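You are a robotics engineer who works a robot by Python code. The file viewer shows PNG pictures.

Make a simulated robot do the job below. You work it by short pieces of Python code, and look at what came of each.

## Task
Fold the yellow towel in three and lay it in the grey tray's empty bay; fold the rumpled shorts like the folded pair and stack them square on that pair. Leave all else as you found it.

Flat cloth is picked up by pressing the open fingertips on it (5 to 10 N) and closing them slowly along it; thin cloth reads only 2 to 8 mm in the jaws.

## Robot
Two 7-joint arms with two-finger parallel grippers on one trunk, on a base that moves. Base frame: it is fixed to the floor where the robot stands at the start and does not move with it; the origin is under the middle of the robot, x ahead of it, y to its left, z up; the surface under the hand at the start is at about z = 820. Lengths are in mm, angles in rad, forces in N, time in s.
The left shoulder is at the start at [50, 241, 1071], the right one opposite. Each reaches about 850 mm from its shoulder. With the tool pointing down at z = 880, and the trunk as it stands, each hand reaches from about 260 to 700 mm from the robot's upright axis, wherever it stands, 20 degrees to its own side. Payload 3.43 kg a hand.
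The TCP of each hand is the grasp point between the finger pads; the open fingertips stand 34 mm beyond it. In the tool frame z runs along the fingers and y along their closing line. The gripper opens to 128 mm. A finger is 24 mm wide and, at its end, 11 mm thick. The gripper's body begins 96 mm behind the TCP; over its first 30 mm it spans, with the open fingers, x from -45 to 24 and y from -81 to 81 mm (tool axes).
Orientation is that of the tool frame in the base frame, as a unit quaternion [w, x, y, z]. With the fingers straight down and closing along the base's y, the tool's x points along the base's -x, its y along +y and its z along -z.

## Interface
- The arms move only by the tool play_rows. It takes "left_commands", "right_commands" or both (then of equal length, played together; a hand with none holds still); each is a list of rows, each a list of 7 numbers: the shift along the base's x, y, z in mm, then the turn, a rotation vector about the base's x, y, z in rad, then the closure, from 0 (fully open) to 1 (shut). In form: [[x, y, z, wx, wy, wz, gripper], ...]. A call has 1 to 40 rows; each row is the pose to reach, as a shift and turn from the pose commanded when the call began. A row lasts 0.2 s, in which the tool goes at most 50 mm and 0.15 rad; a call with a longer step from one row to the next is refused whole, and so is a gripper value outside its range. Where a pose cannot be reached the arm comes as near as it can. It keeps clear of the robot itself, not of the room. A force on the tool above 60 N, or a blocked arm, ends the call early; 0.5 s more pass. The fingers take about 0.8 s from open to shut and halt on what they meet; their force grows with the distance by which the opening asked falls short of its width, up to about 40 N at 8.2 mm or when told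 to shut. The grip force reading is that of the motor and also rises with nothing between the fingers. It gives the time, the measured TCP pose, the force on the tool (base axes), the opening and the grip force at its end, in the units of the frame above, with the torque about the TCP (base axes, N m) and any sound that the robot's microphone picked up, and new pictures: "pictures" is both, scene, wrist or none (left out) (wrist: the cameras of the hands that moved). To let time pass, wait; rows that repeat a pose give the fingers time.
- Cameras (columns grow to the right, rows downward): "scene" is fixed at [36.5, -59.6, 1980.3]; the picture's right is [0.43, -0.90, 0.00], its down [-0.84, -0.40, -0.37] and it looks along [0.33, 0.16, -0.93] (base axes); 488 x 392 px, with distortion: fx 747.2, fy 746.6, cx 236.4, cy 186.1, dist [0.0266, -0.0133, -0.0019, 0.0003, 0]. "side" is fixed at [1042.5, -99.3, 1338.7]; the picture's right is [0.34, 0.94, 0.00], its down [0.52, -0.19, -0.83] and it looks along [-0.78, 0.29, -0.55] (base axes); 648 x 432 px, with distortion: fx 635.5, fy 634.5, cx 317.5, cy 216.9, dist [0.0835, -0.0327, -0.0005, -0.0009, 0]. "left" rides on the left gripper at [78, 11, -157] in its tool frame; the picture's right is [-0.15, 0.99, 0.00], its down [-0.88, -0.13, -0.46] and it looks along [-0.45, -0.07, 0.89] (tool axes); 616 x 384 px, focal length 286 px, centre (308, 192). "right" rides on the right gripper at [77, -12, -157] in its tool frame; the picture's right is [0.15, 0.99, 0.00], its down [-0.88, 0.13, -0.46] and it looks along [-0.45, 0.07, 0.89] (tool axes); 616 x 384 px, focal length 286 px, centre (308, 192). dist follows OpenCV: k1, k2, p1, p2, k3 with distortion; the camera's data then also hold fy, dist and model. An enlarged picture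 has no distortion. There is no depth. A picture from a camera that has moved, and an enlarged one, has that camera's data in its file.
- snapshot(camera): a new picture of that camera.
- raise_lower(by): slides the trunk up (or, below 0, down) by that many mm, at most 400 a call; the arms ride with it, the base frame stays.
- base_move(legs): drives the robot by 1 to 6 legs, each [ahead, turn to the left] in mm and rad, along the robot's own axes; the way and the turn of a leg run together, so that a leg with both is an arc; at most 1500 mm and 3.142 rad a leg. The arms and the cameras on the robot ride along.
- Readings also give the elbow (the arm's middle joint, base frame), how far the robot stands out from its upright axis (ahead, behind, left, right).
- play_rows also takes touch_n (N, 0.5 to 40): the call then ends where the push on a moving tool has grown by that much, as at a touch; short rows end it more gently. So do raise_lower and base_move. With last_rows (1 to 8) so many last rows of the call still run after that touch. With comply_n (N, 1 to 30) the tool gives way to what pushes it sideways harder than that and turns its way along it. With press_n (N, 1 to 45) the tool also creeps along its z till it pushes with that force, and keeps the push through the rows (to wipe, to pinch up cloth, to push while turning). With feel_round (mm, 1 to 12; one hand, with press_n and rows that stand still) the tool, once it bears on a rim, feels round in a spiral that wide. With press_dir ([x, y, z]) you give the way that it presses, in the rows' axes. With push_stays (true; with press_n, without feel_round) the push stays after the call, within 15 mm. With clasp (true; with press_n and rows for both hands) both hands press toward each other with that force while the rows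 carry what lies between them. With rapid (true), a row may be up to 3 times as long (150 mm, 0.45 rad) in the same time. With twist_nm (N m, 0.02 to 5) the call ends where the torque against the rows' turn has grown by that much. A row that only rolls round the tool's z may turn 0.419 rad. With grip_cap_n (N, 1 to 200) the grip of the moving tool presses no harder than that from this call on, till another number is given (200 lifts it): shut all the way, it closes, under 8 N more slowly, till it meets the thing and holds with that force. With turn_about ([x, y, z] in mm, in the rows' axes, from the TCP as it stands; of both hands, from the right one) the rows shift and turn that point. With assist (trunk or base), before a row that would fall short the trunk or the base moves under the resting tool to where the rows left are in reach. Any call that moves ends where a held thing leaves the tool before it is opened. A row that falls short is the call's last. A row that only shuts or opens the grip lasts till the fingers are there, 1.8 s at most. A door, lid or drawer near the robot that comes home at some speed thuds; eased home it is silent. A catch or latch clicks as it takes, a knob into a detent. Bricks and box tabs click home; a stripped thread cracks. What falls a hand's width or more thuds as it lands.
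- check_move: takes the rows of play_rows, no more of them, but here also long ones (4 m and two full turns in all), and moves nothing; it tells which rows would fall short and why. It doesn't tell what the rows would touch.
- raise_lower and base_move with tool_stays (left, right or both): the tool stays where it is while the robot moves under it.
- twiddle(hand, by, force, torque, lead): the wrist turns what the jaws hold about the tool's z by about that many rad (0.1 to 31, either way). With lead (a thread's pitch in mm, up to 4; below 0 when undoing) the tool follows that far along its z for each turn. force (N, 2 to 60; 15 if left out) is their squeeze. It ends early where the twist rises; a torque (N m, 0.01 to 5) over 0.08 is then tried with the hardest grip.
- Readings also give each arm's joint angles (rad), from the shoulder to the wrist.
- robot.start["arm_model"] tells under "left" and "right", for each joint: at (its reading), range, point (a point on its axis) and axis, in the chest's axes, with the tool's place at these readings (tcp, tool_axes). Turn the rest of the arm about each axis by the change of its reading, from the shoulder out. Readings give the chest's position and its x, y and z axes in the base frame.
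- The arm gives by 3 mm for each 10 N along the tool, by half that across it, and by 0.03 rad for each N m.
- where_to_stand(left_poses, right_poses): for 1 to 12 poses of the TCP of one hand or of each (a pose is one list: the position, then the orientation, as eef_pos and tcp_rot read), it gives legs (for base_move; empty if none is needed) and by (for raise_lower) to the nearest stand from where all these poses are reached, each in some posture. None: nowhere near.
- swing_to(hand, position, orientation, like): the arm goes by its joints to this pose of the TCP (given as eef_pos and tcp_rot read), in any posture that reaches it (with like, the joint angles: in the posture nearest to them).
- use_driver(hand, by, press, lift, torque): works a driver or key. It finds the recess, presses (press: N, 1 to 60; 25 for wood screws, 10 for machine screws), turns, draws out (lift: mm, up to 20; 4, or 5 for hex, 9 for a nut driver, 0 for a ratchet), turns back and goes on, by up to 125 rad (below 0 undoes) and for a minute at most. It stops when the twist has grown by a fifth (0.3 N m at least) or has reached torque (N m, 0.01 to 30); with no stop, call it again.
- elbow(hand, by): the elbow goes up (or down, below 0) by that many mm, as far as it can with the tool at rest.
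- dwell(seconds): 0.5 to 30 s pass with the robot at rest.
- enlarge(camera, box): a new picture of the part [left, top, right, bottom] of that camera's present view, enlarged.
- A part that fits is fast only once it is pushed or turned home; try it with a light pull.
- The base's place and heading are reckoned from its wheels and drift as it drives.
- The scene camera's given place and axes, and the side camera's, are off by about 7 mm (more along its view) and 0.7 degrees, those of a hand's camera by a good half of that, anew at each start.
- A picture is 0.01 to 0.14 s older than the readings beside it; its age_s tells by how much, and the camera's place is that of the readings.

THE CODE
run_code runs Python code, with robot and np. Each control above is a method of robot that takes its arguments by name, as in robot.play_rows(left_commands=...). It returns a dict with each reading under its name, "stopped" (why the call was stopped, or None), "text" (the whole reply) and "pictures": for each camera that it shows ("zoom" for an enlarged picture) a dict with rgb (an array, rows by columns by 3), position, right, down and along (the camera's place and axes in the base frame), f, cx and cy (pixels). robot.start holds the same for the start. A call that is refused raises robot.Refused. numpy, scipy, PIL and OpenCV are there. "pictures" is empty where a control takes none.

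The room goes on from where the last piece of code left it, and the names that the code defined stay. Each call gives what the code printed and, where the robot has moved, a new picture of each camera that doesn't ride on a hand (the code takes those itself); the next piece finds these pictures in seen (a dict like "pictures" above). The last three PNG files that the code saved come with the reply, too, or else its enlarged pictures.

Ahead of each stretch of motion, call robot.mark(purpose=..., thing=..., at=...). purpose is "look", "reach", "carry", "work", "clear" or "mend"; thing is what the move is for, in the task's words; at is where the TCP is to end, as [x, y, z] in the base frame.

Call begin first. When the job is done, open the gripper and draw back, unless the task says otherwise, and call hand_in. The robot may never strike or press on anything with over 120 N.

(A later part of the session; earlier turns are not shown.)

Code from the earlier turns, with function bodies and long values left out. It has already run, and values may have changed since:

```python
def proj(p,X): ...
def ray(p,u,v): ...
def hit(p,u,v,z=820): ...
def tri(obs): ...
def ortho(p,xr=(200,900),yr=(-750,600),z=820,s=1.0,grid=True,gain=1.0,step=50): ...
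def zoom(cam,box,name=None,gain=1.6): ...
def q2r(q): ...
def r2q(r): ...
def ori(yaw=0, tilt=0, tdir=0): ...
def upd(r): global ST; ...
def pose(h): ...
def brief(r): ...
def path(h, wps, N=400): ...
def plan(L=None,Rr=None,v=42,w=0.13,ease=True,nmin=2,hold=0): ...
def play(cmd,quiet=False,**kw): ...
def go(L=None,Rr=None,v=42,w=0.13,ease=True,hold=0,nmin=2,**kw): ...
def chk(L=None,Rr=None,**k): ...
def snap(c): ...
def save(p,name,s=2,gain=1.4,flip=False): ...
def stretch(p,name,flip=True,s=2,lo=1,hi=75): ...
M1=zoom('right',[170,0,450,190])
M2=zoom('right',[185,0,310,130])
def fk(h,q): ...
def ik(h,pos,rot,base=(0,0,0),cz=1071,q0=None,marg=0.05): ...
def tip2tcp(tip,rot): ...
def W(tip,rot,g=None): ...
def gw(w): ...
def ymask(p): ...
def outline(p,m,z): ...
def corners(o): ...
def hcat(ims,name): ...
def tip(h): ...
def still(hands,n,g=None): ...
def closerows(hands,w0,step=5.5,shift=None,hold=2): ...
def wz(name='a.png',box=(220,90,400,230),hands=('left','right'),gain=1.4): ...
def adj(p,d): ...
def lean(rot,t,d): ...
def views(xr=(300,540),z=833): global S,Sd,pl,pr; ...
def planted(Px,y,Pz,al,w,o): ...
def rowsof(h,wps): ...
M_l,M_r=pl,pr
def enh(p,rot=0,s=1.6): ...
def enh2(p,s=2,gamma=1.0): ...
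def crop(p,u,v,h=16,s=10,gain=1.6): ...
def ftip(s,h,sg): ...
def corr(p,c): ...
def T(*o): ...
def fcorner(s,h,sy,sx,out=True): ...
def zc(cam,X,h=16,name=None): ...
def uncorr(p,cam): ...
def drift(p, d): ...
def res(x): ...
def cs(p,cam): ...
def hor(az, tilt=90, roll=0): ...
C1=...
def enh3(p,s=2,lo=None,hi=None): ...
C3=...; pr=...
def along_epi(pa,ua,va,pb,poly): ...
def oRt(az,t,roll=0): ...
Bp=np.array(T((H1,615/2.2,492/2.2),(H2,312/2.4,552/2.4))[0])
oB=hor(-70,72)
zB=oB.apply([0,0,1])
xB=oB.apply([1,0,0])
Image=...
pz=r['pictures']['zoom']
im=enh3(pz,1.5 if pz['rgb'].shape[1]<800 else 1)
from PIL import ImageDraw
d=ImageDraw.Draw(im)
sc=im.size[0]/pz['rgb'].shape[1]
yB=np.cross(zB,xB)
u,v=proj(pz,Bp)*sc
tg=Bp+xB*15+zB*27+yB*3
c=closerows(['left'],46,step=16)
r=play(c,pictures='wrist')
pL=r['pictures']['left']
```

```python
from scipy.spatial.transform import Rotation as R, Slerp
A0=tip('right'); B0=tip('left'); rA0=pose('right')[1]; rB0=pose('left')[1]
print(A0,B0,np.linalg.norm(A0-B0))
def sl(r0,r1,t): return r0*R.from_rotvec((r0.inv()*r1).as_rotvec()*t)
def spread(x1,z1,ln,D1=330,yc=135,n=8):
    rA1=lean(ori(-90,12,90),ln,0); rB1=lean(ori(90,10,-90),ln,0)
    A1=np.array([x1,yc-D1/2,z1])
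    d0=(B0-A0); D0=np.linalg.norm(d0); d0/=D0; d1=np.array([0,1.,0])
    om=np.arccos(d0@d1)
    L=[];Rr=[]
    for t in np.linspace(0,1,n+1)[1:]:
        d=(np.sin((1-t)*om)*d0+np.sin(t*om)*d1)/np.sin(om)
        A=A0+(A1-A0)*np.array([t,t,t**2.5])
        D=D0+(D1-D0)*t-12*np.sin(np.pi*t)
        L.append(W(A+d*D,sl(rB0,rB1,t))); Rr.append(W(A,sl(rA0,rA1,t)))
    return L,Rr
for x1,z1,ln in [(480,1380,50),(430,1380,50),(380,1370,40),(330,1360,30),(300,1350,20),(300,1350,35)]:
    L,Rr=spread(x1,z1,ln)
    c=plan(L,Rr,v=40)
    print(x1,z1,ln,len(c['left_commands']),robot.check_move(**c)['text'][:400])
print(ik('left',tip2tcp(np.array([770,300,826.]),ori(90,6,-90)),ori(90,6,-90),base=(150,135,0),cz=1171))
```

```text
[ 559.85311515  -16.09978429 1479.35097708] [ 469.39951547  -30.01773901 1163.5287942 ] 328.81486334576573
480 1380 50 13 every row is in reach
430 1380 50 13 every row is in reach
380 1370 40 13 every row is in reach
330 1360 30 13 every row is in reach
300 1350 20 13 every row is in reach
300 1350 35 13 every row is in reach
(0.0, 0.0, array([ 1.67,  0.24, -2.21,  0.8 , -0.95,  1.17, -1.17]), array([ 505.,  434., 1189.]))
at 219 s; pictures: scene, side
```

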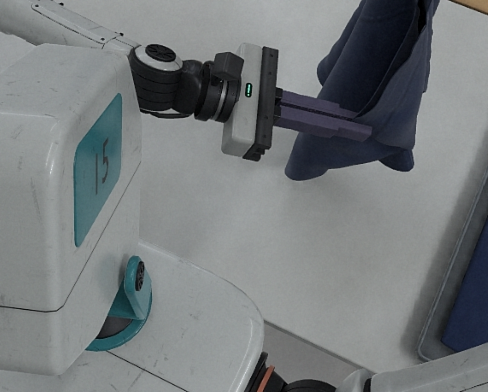

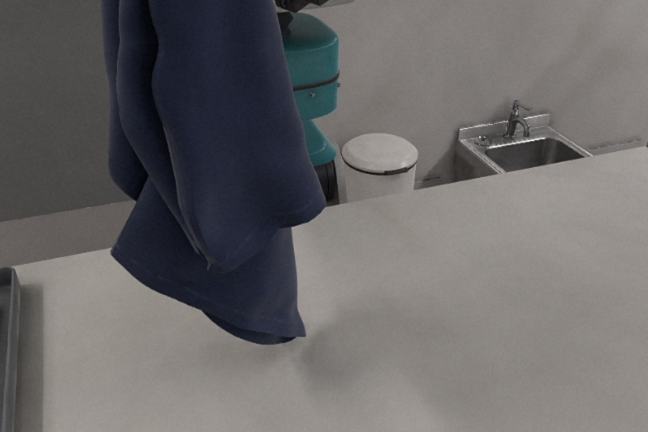

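```python
pS=cs(seen['scene'],'scene')
for z in (1300,1400,1500): print(z,hit(pS,122,100,z),hit(pS,110,210,z))
for z in (1100,1200): print(z,hit(pS,262,330,z))
L,Rr=spread(380,1370,40,D1=332)
c=plan(L,Rr,v=34)
print(robot.check_move(**c)['text'][:200])
robot.mark(purpose='work',thing='shorts (spread by the waist corners)',at=[360,301,1396])
r=play(c,pictures='wrist')
hcat([enh3(r['pictures']['left'],1.5),enh3(r['pictures']['right'],1.5)],'h.png')
```

```text
1300 [ 324.84023649  208.28394019 1300.        ] [ 212.01516705  160.62498801 1300.        ]
1400 [ 283.76858149  168.68625636 1400.        ] [ 187.25200057  127.91624719 1400.        ]
1500 [ 242.69692648  129.08857253 1500.        ] [ 162.48883408   95.20750638 1500.        ]
1100 [ 204.59283087  -12.10392515 1100.        ]
1200 [ 186.21534679  -18.10919308 1200.        ]
every row is in reach
t 221.9 stopped None
  left [358.6, 307.4, 1395.7] [0.183, -0.645, 0.681, -0.296] F [-1.9, 1.8, 0.8] w 3.0 g 40.4 el [197.0, 583.0, 1389.0]
  right [358.2, -37.7, 1396.0] [0.17, 0.636, 0.685, 0.31] F [1.2, 1.2, 1.0] w 3.0 g 39.8 el [178.9, -318.0, 1383.0]
  base [59.0, 135.1, -0.009] chest [59.5, 138.0, 1170.6] out [330.0, 280.0, 510.0, 520.0]
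at 222 s; pictures: scene, side, h.png
```

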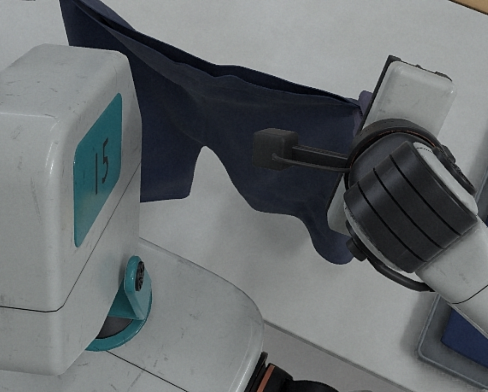

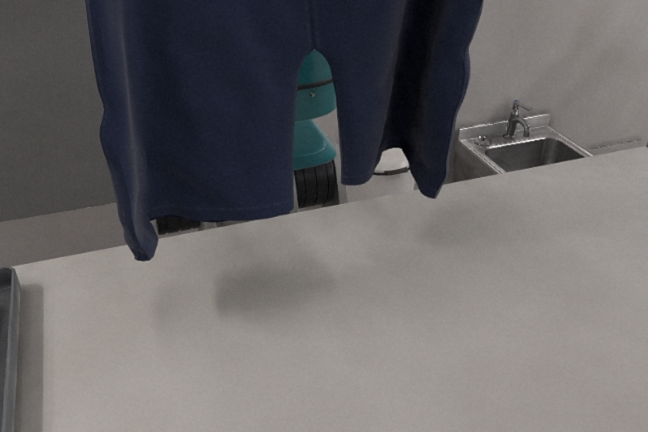

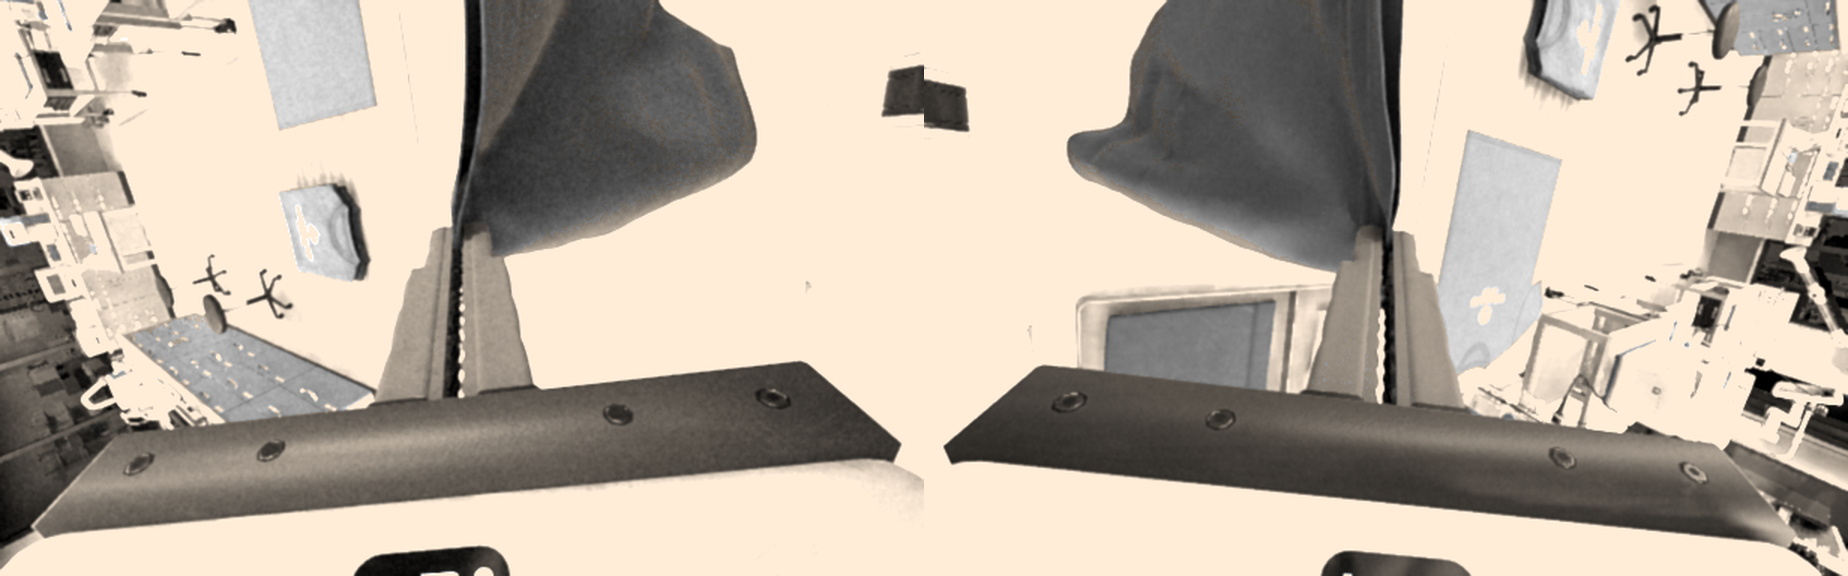

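```python
pS=snap('scene'); pD=snap('side')
HS,HD=cs(pS,'scene'),cs(pD,'side')
r=robot.enlarge(camera='side',box=[70,0,510,290]); zD=r['pictures']['zoom']
enh3(zD,2).save('zd.png')
r=robot.enlarge(camera='scene',box=[40,0,400,290]); zS=r['pictures']['zoom']
enh3(zS,2).save('zs.png')
print(zD['rgb'].shape,zS['rgb'].shape)
print('crotch',tri([(HS,205,146),(HD,315,48)]))
print('R inner hem',tri([(HS,252,208),(HD,294,212)]))
print('L inner hem',tri([(HS,189,197),(HD,342,184)]))
print('R outer hem',tri([(HS,341,264),(HD,145,261)]))
```

```text
(436, 648, 3) (392, 488, 3)
crotch (array([ 388.66072855,  149.95467039, 1107.20458665]), [4.3, 4.3])
R inner hem (array([407.19828667, 101.28198933, 908.0442331 ]), [9.8, 9.8])
L inner hem (array([377.50127977, 186.71693931, 916.73930974]), [0.9, 0.9])
R outer hem (array([391.77520877, -69.75011949, 870.25422758]), [3.1, 3.1])
at 228 s; pictures: zd.png, zs.png
```

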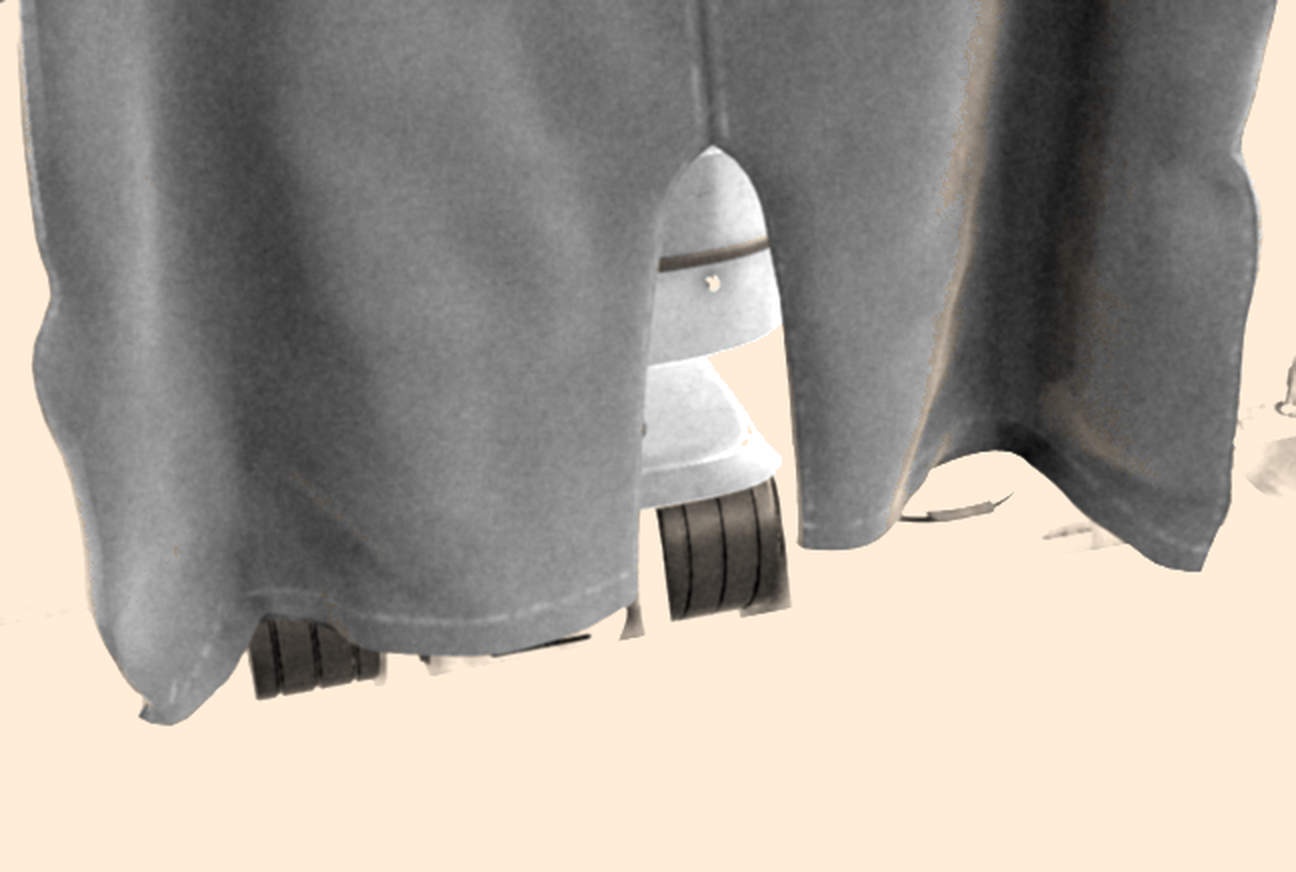

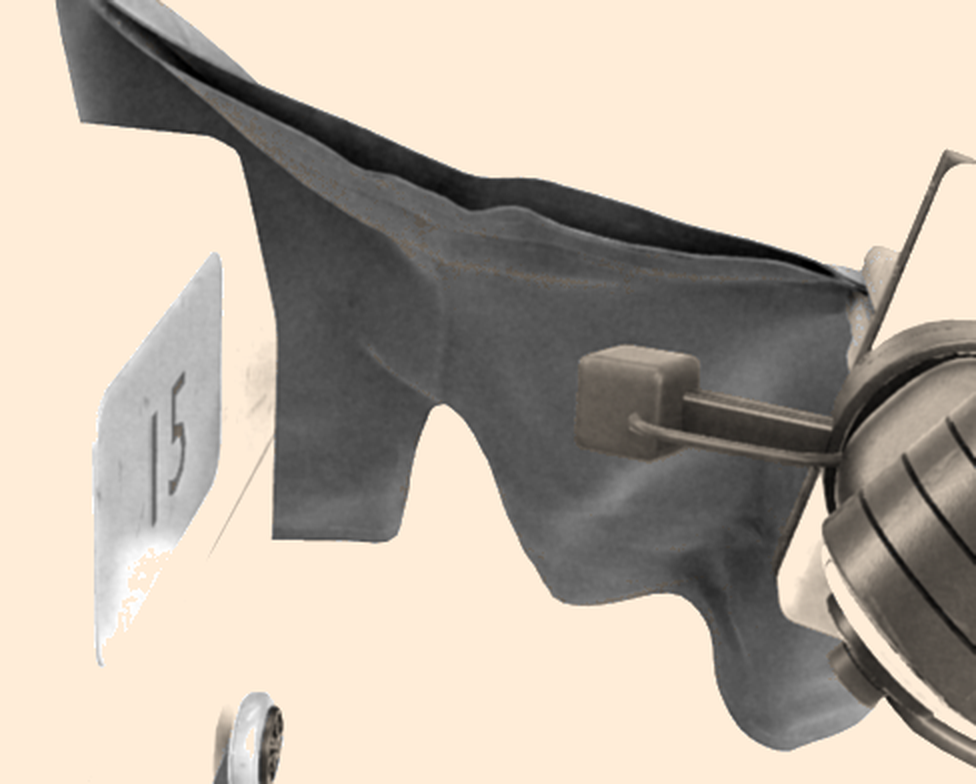

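```python
cands=[]
def walk(n,o,d=0):
    if isinstance(o,dict):
        if 'rgb' in o and 'position' in o and 'f' in o:
            try:
                uv=proj(o,np.array([490,-380,845.])); h,w=o['rgb'].shape[:2]
                dd=np.array([490,-380,845.])-np.array(o['position'])
                if dd@np.array(o['along'])>0 and 0<uv[0]<w and 0<uv[1]<h: cands.append((n,uv.round(),round(np.linalg.norm(dd)),round(o['f'])))
            except Exception as e: pass
        elif d<2:
            for k,v in o.items(): walk(n+'[%r]'%k,v,d+1)
    elif isinstance(o,(list,tuple)) and d<2 and len(o)<20:
        for i,v in enumerate(o): walk(n+'[%d]'%i,v,d+1)
for n,o in list(globals().items()):
    if not n.startswith('__'): walk(n,o)
for c_ in cands: print(c_)
```

```text
("P['right']", array([106., 164.]), 409, 286)
("ST['pictures']['right']", array([106., 164.]), 409, 286)
('T1', array([309.,  95.]), 470, 286)
('M1', array([307., 191.]), 470, 578)
('M2', array([491., 280.]), 470, 845)
('pl', array([394., 167.]), 878, 286)
('M_l', array([394.,  22.]), 335, 286)
('M_r', array([221.,  48.]), 333, 286)
("s0['pictures']['right']", array([106., 164.]), 409, 286)
('M_r2', array([247.,  29.]), 364, 286)
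("STn['pictures']['right']", array([106., 164.]), 409, 286)
('E1', array([348., 278.]), 1040, 422)
('F1', array([127., 150.]), 835, 422)
('H3', array([390., 232.]), 751, 610)
('pL', array([363., 173.]), 675, 286)
('pz', array([424., 285.]), 751, 686)
at 228 s; pictures: none, as the robot has not moved
```

```python
enh3(M1,2).save('m1.png'); enh3(M2,2).save('m2.png')
hcat([enh3(M_l,1.5),enh3(M_r,1.5)],'m3.png')
```

```text
at 228 s; pictures: m1.png, m2.png, m3.png
```

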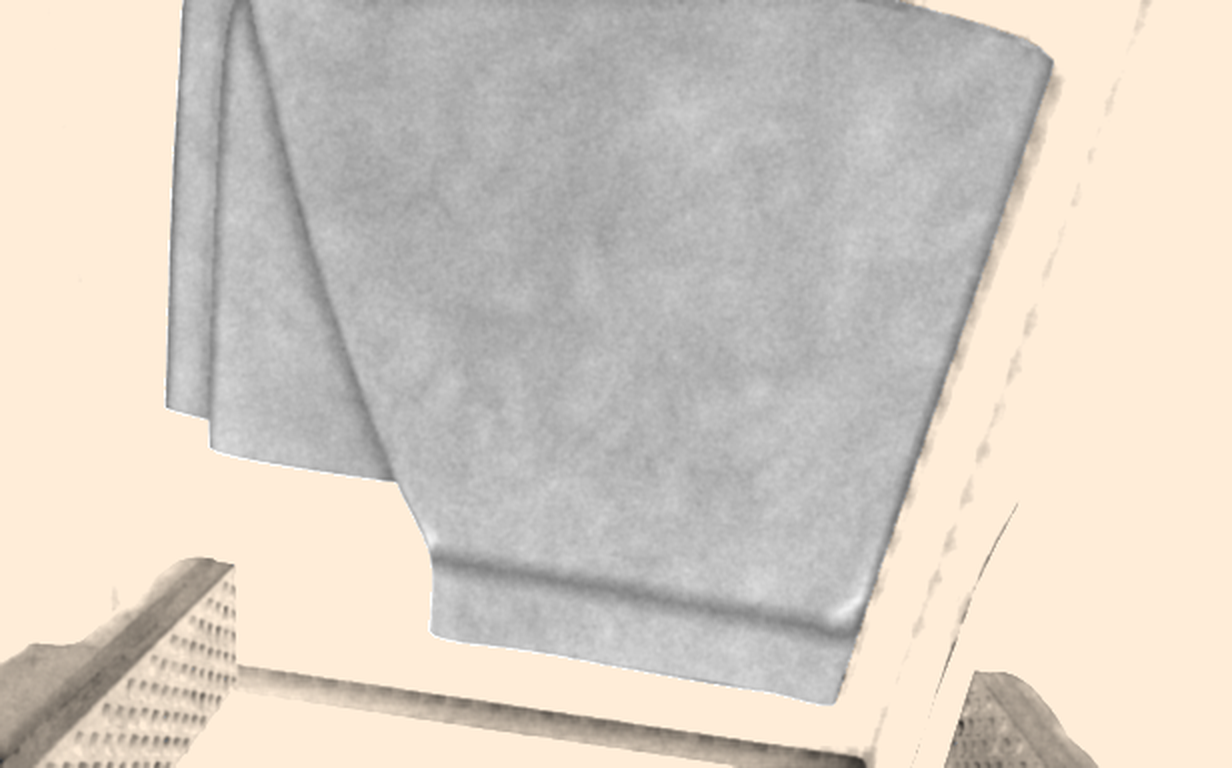

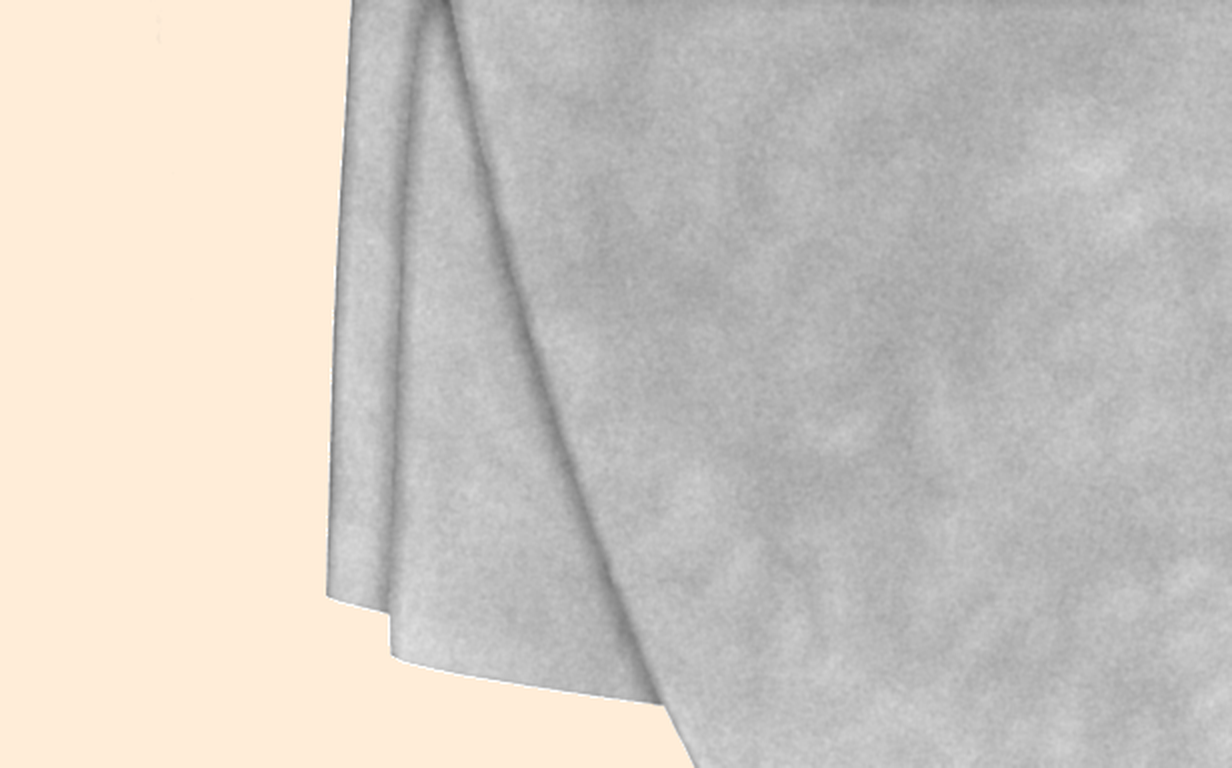

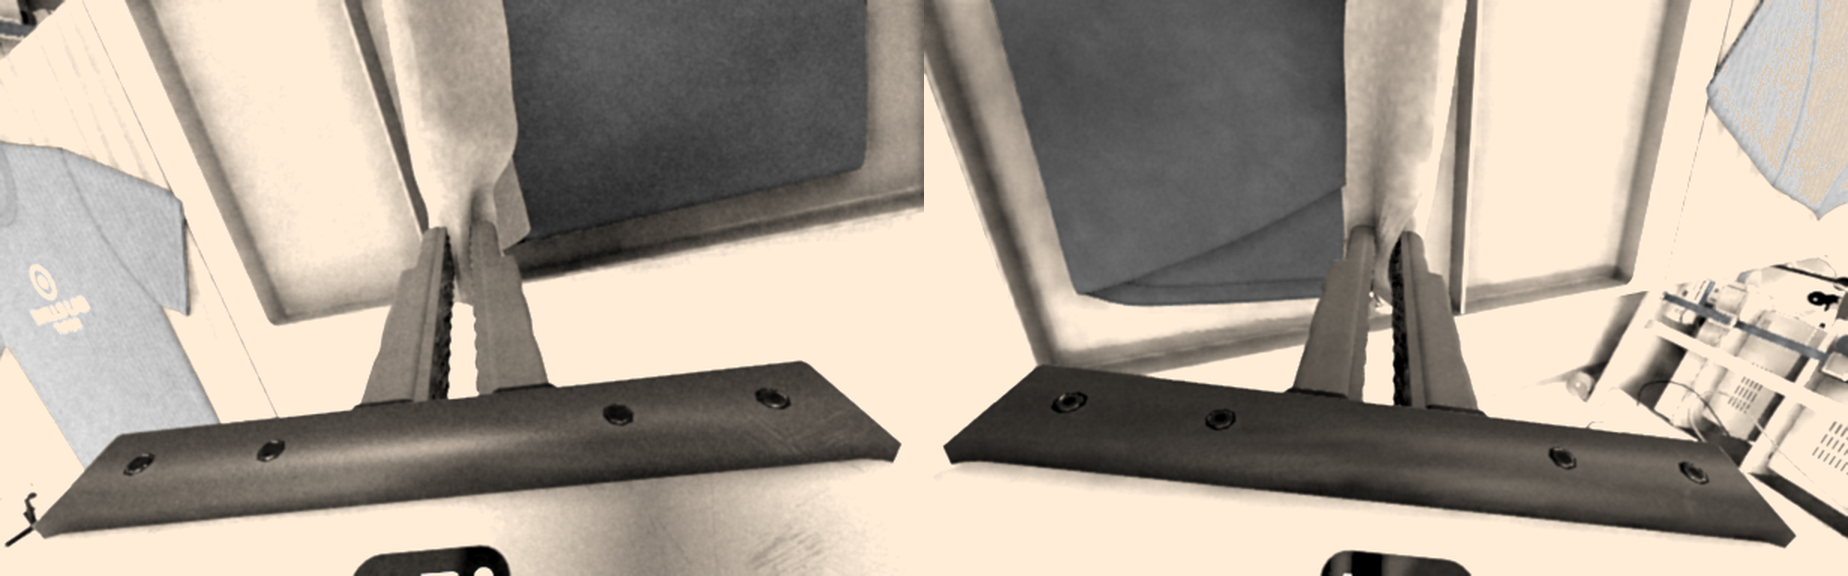

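```python
def hw(x,z,ln,D=334,yc=135,gl=None,inw=8):
    return W([x,yc+D/2,z],lean(ori(90,inw,-90),ln,0),gl),W([x,yc-D/2,z],lean(ori(-90,inw,90),ln,0),gl)
# test in the present robot frame (base at 59): relative x
def rel(xr): return xr+59
pts=[(rel(283),1290,35),(rel(283),1200,25),(rel(380),1110,10),(rel(480),1010,0),(rel(570),900,-8),(rel(625),828,-10)]
LR=[hw(*p) for p in pts]
c=plan([a for a,b in LR],[b for a,b in LR],v=45)
print(len(c['left_commands']),robot.check_move(**c)['text'][:900])
for x in (750,765,780):
  for ln in (0,-5,-10,-15,-20):
    o=lean(ori(90,8,-90),ln,0)
    print(x,ln,np.round(ik('left',tip2tcp(np.array([x,302,826.]),o),o,base=(145,135,0),cz=1171)[:2],2),end=' | ')
  print()
```

```text
18 left hand would fall short: row 17, 18 (row 17: the arm is stretched; short by 4.0 mm and 0.0 rad; no clear posture reaches the last pose from here; it does with the base 100.0 mm ahead and 0.0 to the left; it does with the tool turned by [0.0, -0.262, 0.035] rad about the base axes; with assist the robot looks for a place from which the rows are in reach)
right hand would fall short: row 17, 18 (row 17: the arm is stretched; short by 12.0 mm and 0.0 rad; no clear posture reaches the last pose from here; it does with the base 100.0 mm ahead and 0.0 to the left; it does with the tool turned by [0.0, -0.262, -0.035] rad about the base axes; with assist the robot looks for a place from which the rows are in reach)
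750 0 [0. 0.] | 750 -5 [0. 0.] | 750 -10 [0. 0.] | 750 -15 [8.9  0.05] | 750 -20 [18.6   0.11] | 
765 0 [0. 0.] | 765 -5 [0. 0.] | 765 -10 [5.3  0.03] | 765 -15 [15.1   0.09] | 765 -20 [24.8   0.15] | 
780 0 [0. 0.] | 780 -5 [1.8  0.01] | 780 -10 [11.6   0.07] | 780 -15 [21.3   0.13] | 780 -20 [31.    0.18] |
at 229 s; pictures: scene, side
```

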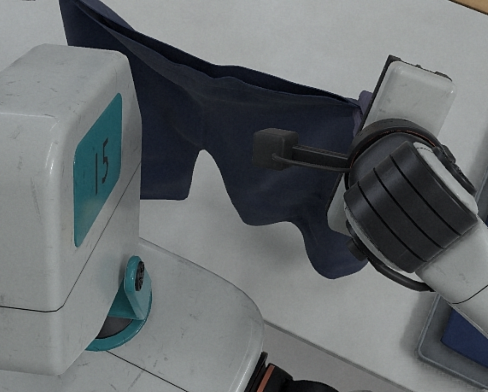

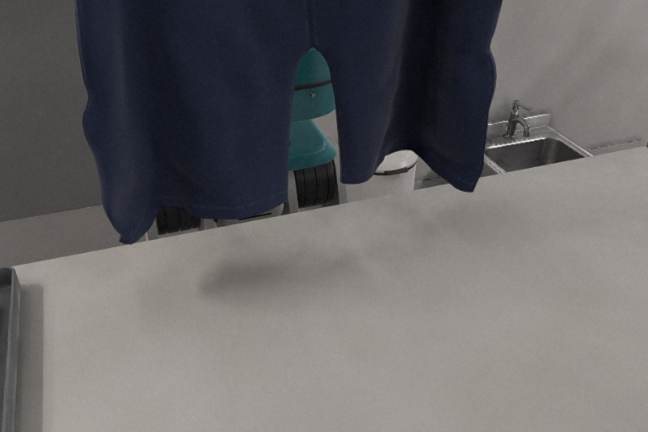

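```python
robot.mark(purpose='work',thing='shorts (lay them out flat)',at=[185,305,1235])
r=robot.base_move(legs=[[-140,0.009]]); upd(r); brief(r)
print(tip('left'),tip('right'))
yc=(tip('left')[1]+tip('right')[1])/2
bx=r['base'][0] if 'base' in r else None
LR=[hw(205,1290,33,yc=yc),hw(205,1205,25,yc=yc)]
c=plan([a for a,b in LR],[b for a,b in LR],v=32)
t=robot.check_move(**c)['text']; print(t[:300])
if t.startswith('every'):
    r=play(c)
```

```text
t 230.8 stopped None
  left [222.9, 310.4, 1395.1] [0.184, -0.647, 0.679, -0.296] F [-0.9, 2.3, 0.2] w 3.0 g 40.1 el [59.0, 585.0, 1388.0]
  right [224.7, -35.0, 1395.8] [0.169, 0.633, 0.688, 0.311] F [2.4, 0.3, 0.9] w 3.0 g 40.1 el [47.0, -317.0, 1383.0]
  base [-78.0, 140.4, -0.007] chest [-75.4, 139.2, 1170.6] out [330.0, 280.0, 510.0, 520.0]
[ 244.39434734  304.83459638 1369.35083856] [ 246.00777583  -27.71962494 1370.32501564]
every row is in reach
t 233.2 stopped None
  left [190.0, 310.6, 1234.7] [0.104, -0.678, 0.699, -0.201] F [-0.8, 0.9, 1.6] w 3.0 g 40.1 el [69.0, 623.0, 1339.0]
  right [189.9, -32.6, 1236.2] [0.104, 0.679, 0.698, 0.2] F [1.7, -0.5, -0.6] w 3.0 g 39.7 el [67.0, -345.0, 1340.0]
  base [-78.3, 140.4, -0.007] chest [-76.0, 139.2, 1170.8] out [290.0, 280.0, 550.0, 540.0]
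at 233 s; pictures: scene, side
```

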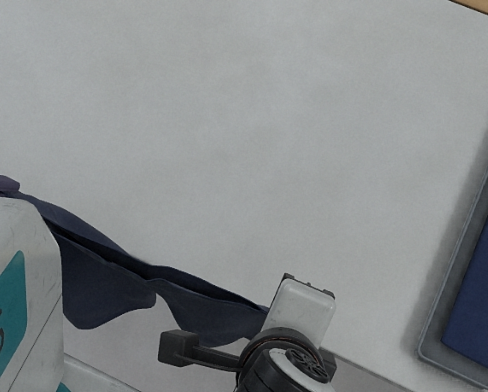

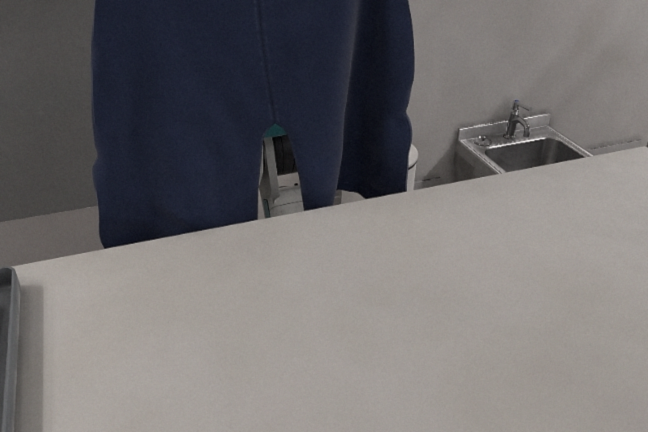

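```python
robot.mark(purpose='work',thing='shorts (lay them out flat)',at=[755,305,862])
r=robot.base_move(legs=[[212,0.0]]); upd(r); brief(r)
print(tip('left'),tip('right'))
yc=(tip('left')[1]+tip('right')[1])/2
LR=[hw(520,1150,17,yc=yc),hw(610,1060,9,yc=yc),hw(680,965,3,yc=yc)]
c=plan([a for a,b in LR],[b for a,b in LR],v=30)
t=robot.check_move(**c)['text']; print(t[:300])
if t.startswith('every') and not r['stopped']:
    r=play(c,pictures='wrist')
    hcat([enh3(r['pictures']['left'],1.5),enh3(r['pictures']['right'],1.5)],'h.png')
```

```text
t 235.3 stopped None
  left [405.6, 309.0, 1234.4] [0.102, -0.679, 0.699, -0.199] F [-1.4, 0.8, -1.9] w 3.0 g 40.3 el [283.0, 622.0, 1339.0]
  right [405.8, -34.3, 1235.5] [0.103, 0.68, 0.699, 0.199] F [1.4, 0.6, -2.0] w 3.0 g 40.1 el [281.0, -347.0, 1340.0]
  base [133.3, 138.9, -0.006] chest [139.4, 137.4, 1170.8] out [300.0, 280.0, 550.0, 540.0]
[ 419.64144863  304.2489989  1203.80154074] [ 419.88050451  -29.60953216 1204.91015031]
every row is in reach
t 239.1 stopped None
  left [676.2, 308.9, 998.4] [-0.03, -0.703, 0.707, -0.071] F [-2.6, -0.2, 0.4] w 3.0 g 40.2 el [441.0, 545.0, 1241.0]
  right [675.9, -34.3, 999.9] [-0.03, 0.705, 0.706, 0.07] F [-0.6, 1.0, 0.3] w 3.0 g 40.3 el [440.0, -269.0, 1242.0]
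  base [133.4, 138.9, -0.006] chest [137.4, 137.5, 1171.0] out [600.0, 280.0, 480.0, 470.0]
at 239 s; pictures: scene, side, h.png
```

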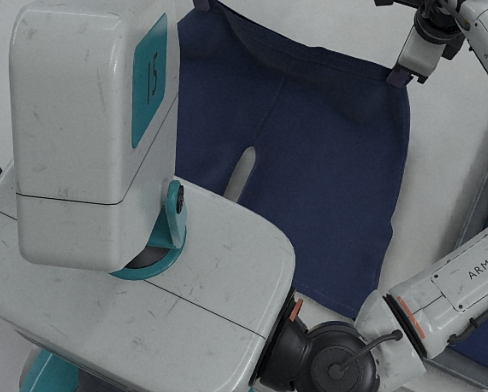

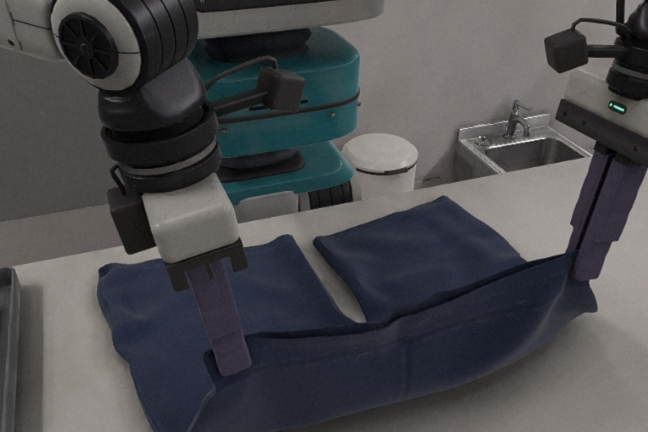

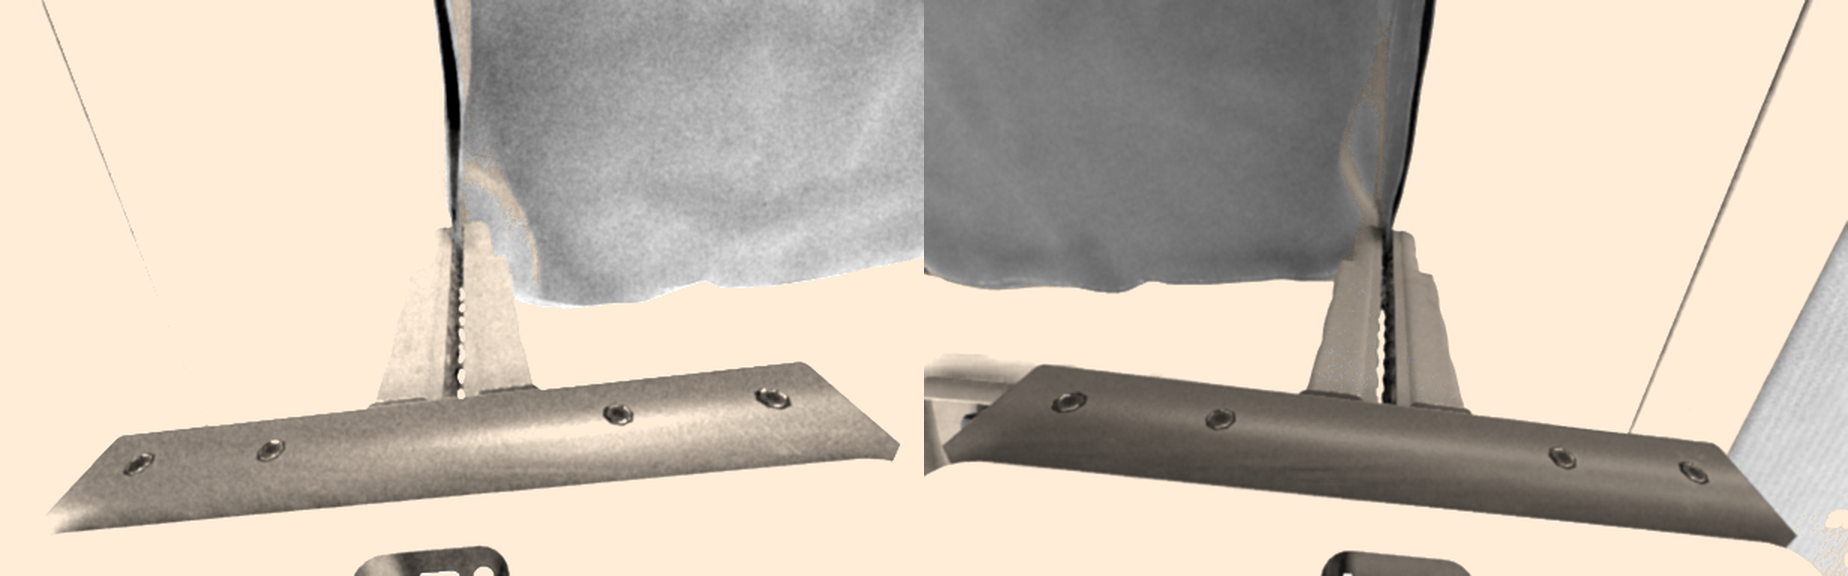

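```python
HD=cs(seen['side'],'side'); HS=cs(seen['scene'],'scene')
for n,uv in dict(Rout=(99,272),Rin=(291,235),Lin=(314,240),Lout=(445,197),crotch=(365,323)).items(): print(n,hit(HD,*uv,z=826).round())
print('crotch',hit(HS,251,147,826).round(), 'Rout',hit(HS,356,320,826).round())
print(proj(HD,tip('left')),proj(HD,tip('right')),proj(HS,tip('left')),proj(HS,tip('right')))
print('edge',hit(HD,60,260,821).round(),hit(HD,500,174,821).round())
```

```text
Rout [ 335. -129.  826.]
Rin [342. 127. 826.]
Lin [365. 154. 826.]
Lout [328. 380. 826.]
crotch [540. 153. 826.]
crotch [533. 152. 826.] Rout [ 332. -122.  826.]
[579.76447834 272.85412448] [233.52054572 362.2216949 ] [204.51074339   2.52430526] [396.08313361  77.16776658]
edge [ 284. -174.  821.] [290. 504. 821.]
at 239 s; pictures: none, as the robot has not moved
```

```python
r=robot.enlarge(camera='side',box=[150,0,420,230]); z=r['pictures']['zoom']
save(z,'z.png',s=2,gain=2.0)
print(z['rgb'].shape)
def hity(p,u,v,y):
    d=ray(p,u,v); d=d[1] if isinstance(d,tuple) else d
    o=np.array(p['position']); return o+d*(y-o[1])/d[1]
for uv in [(300,136),(295,115),(290,60),(290,25),(290,175)]: print(uv,hity(HD,*uv,139).round())
for x,ln in [(790,0),(790,5),(790,10),(790,15)]:
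  for b in (133,150,170):
    o=lean(ori(90,8,-90),ln,0)
    print(x,ln,b,np.round(ik('left',tip2tcp(np.array([x,305,826.]),o),o,base=(b,139,0),cz=1171)[:2],2),end=' | ')
  print()
```

```text
(436, 648, 3)
(300, 136) [353. 139. 983.]
(295, 115) [ 334.  139. 1004.]
(290, 60) [ 319.  139. 1069.]
(290, 25) [ 322.  139. 1113.]
(290, 175) [308. 139. 902.]
790 0 133 [1.3  0.01] | 790 0 150 [0. 0.] | 790 0 170 [0. 0.] | 
790 5 133 [0. 0.] | 790 5 150 [0. 0.] | 790 5 170 [0. 0.] | 
790 10 133 [0. 0.] | 790 10 150 [0. 0.] | 790 10 170 [0. 0.] | 
790 15 133 [0. 0.] | 790 15 150 [0. 0.] | 790 15 170 [0. 0.] |
at 240 s; pictures: z.png
```

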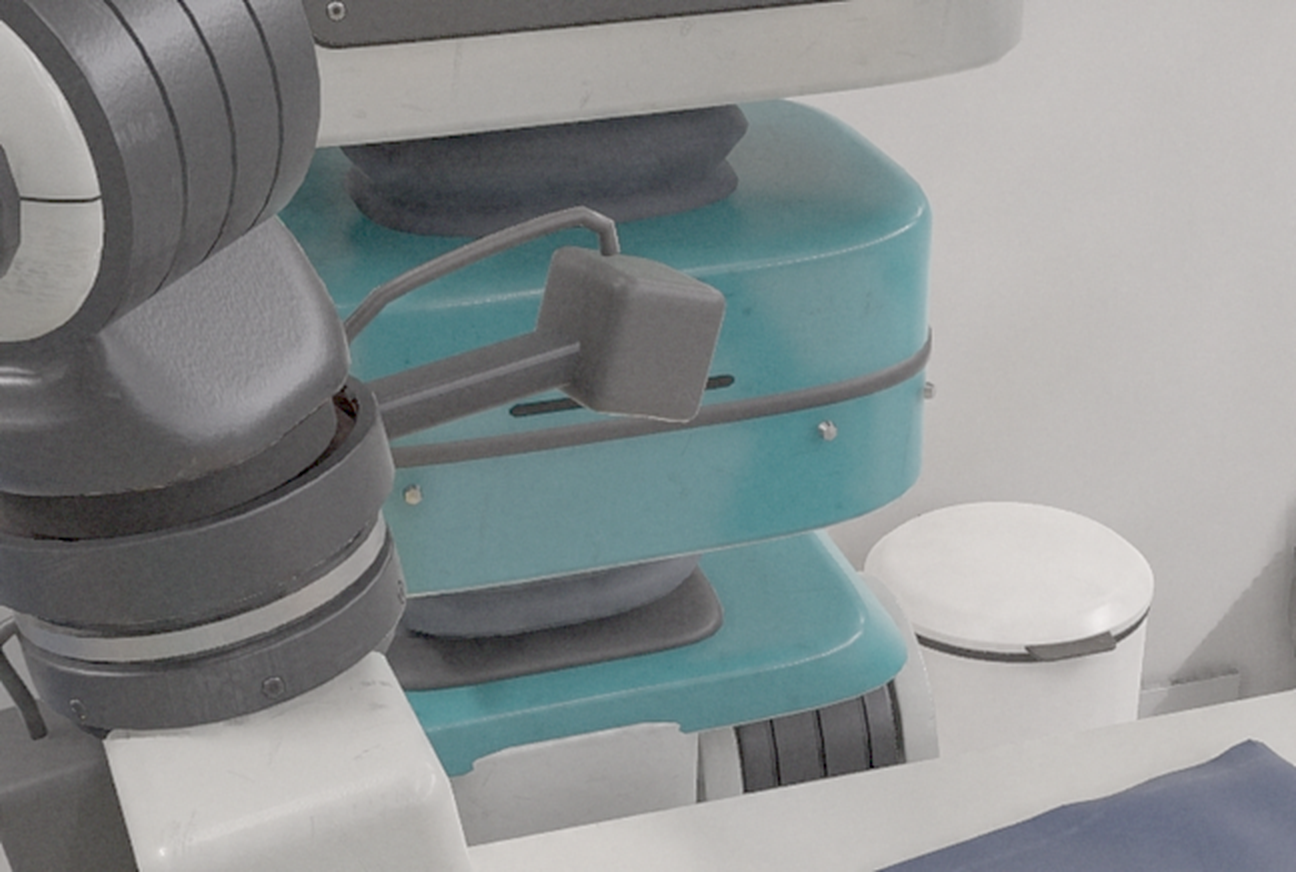

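```python
LR=[hw(735,912,4,yc=yc,D=336,inw=5),hw(775,865,5,yc=yc,D=338,inw=3),hw(796,830,6,yc=yc,D=338,inw=2)]
c=plan([a for a,b in LR],[b for a,b in LR],v=24)
t=robot.check_move(**c)['text']; print(t[:500])
if t.startswith('every'):
    robot.mark(purpose='work',thing='shorts (lay them out flat)',at=[792,307,864])
    r=play(c,pictures='wrist')
    hcat([enh3(r['pictures']['left'],1.5),enh3(r['pictures']['right'],1.5)],'h.png')
```

```text
every row is in reach
t 242.6 stopped None
  left [791.8, 307.8, 865.7] [0.025, -0.705, 0.707, -0.047] F [-2.8, 0.2, 3.9] w 3.0 g 39.9 el [495.0, 427.0, 1157.0]
  right [792.5, -33.0, 865.6] [0.023, 0.703, 0.709, 0.048] F [-0.3, 1.2, 3.4] w 3.0 g 39.9 el [494.0, -147.0, 1155.0]
  base [133.4, 138.9, -0.006] chest [136.7, 137.4, 1171.1] out [710.0, 280.0, 360.0, 350.0]
at 243 s; pictures: scene, side, h.png
```

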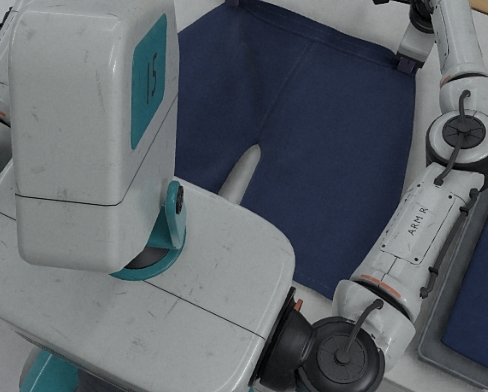

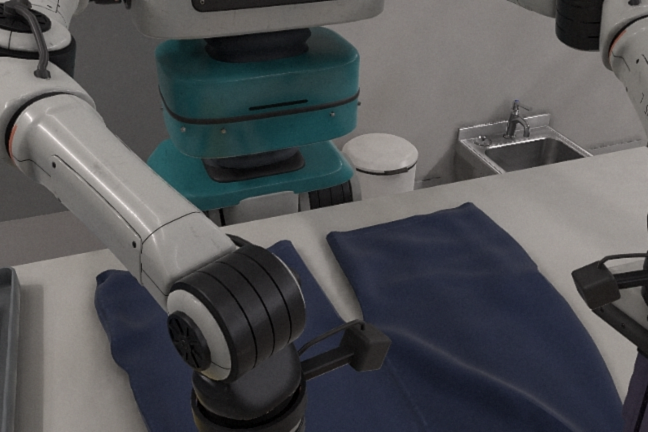

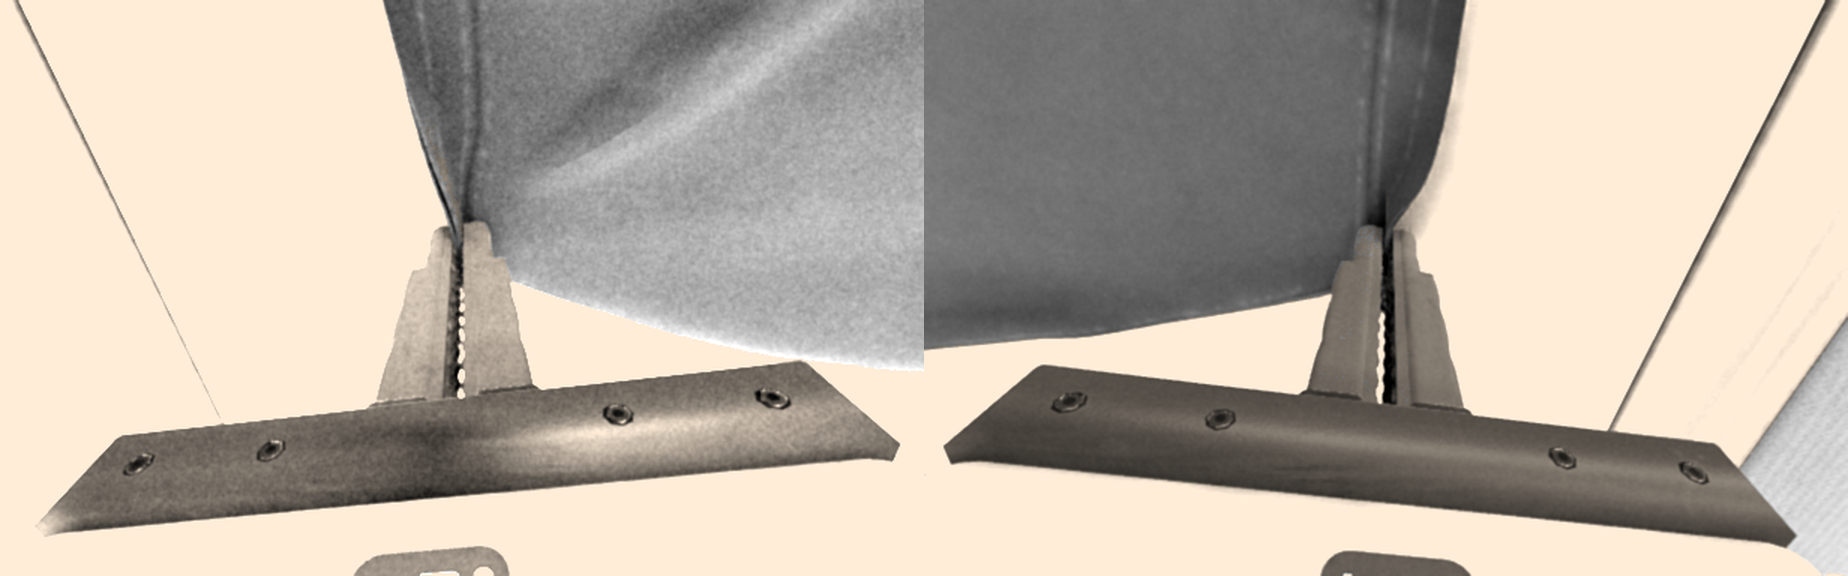

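```python
zc=cs(z,'side')
from scipy.optimize import least_squares
def sym(p,uvR,uvL,y0=138):
    f=lambda q: np.r_[proj(p,np.array([q[0],y0-q[1],q[2]]))-uvR,proj(p,np.array([q[0],y0+q[1],q[2]]))-uvL]
    s=least_squares(f,[250,50,900]); return s.x.round(),s.fun.round(1)
print('screws',sym(zc,np.array([413,494])/2,np.array([827,430])/2))
print('notch',sym(zc,np.array([470,768])/2,np.array([683,728])/2))
HD=cs(seen['side'],'side')
print('screws',sym(HD,np.array([224,130]),np.array([330,112])))
def hitx(p,u,v,x):
    d=ray(p,u,v); d=d[1] if isinstance(d,tuple) else d
    o=np.array(p['position']); return o+d*(x-o[0])/d[0]
for x in (180,200,220): print(x,hitx(HD,353,165,x).round(),hitx(HD,358,100,x).round())
print('edge',hit(HD,647,147,821).round())
cands=[]
def walk2(n,o,X,d=0):
    if isinstance(o,dict):
        if 'rgb' in o and 'position' in o and 'f' in o:
            try:
                uv=proj(o,X); h,w=o['rgb'].shape[:2]; dd=X-np.array(o['position'])
                if dd@np.array(o['along'])>0 and 0<uv[0]<w and 0<uv[1]<h: cands.append((n,uv.round(),round(np.linalg.norm(dd)),round(o['f'])))
            except Exception as e: pass
        elif d<2:
            for k,v in o.items(): walk2(n+'[%r]'%k,v,X,d+1)
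for n,o in list(globals().items()):
    if not n.startswith('__'): walk2(n,o,np.array([290,1000,800.]))
print(cands)
```

```text
screws (array([269.,  78., 964.]), array([ 0. ,  0.1, -0. , -0.1]))
notch (array([185.,  47., 793.]), array([ 0. ,  0.1, -0. , -0.2]))
screws (array([265.,  76., 965.]), array([-0.1, -0.8,  0.1,  0.9]))
180 [180. 291. 821.] [180. 295. 937.]
200 [200. 282. 834.] [200. 286. 947.]
220 [220. 273. 846.] [220. 277. 956.]
edge [299. 792. 821.]
[('pr', array([177., 123.]), 1278, 286), ('C1', array([ 93., 240.]), 1327, 407), ('C3', array([ 78., 205.]), 1278, 478)]
at 243 s; pictures: none, as the robot has not moved
```

```python
ims=[]
for p in (pr,C1,C3):
    a=np.clip((p['rgb']/255.)**0.7*255*1.2,0,255).astype('uint8'); im=Image.fromarray(a).resize((a.shape[1]*3//2,a.shape[0]*3//2)) if 'Image' in globals() else None
    d=ImageDraw.Draw(im)
    for y in range(400,1500,100):
        X=np.array([285,y,821.]); 
        if (X-p['position'])@p['along']>0:
            u,v=proj(p,X)*1.5; d.ellipse([u-2,v-2,u+2,v+2],fill=(255,0,0)); d.text((u+3,v),str(y),fill=(255,255,0))
    ims.append(im)
for i,im in enumerate(ims): im.save('e%d.png'%i)
```

```text
at 243 s; pictures: e0.png, e1.png, e2.png
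```

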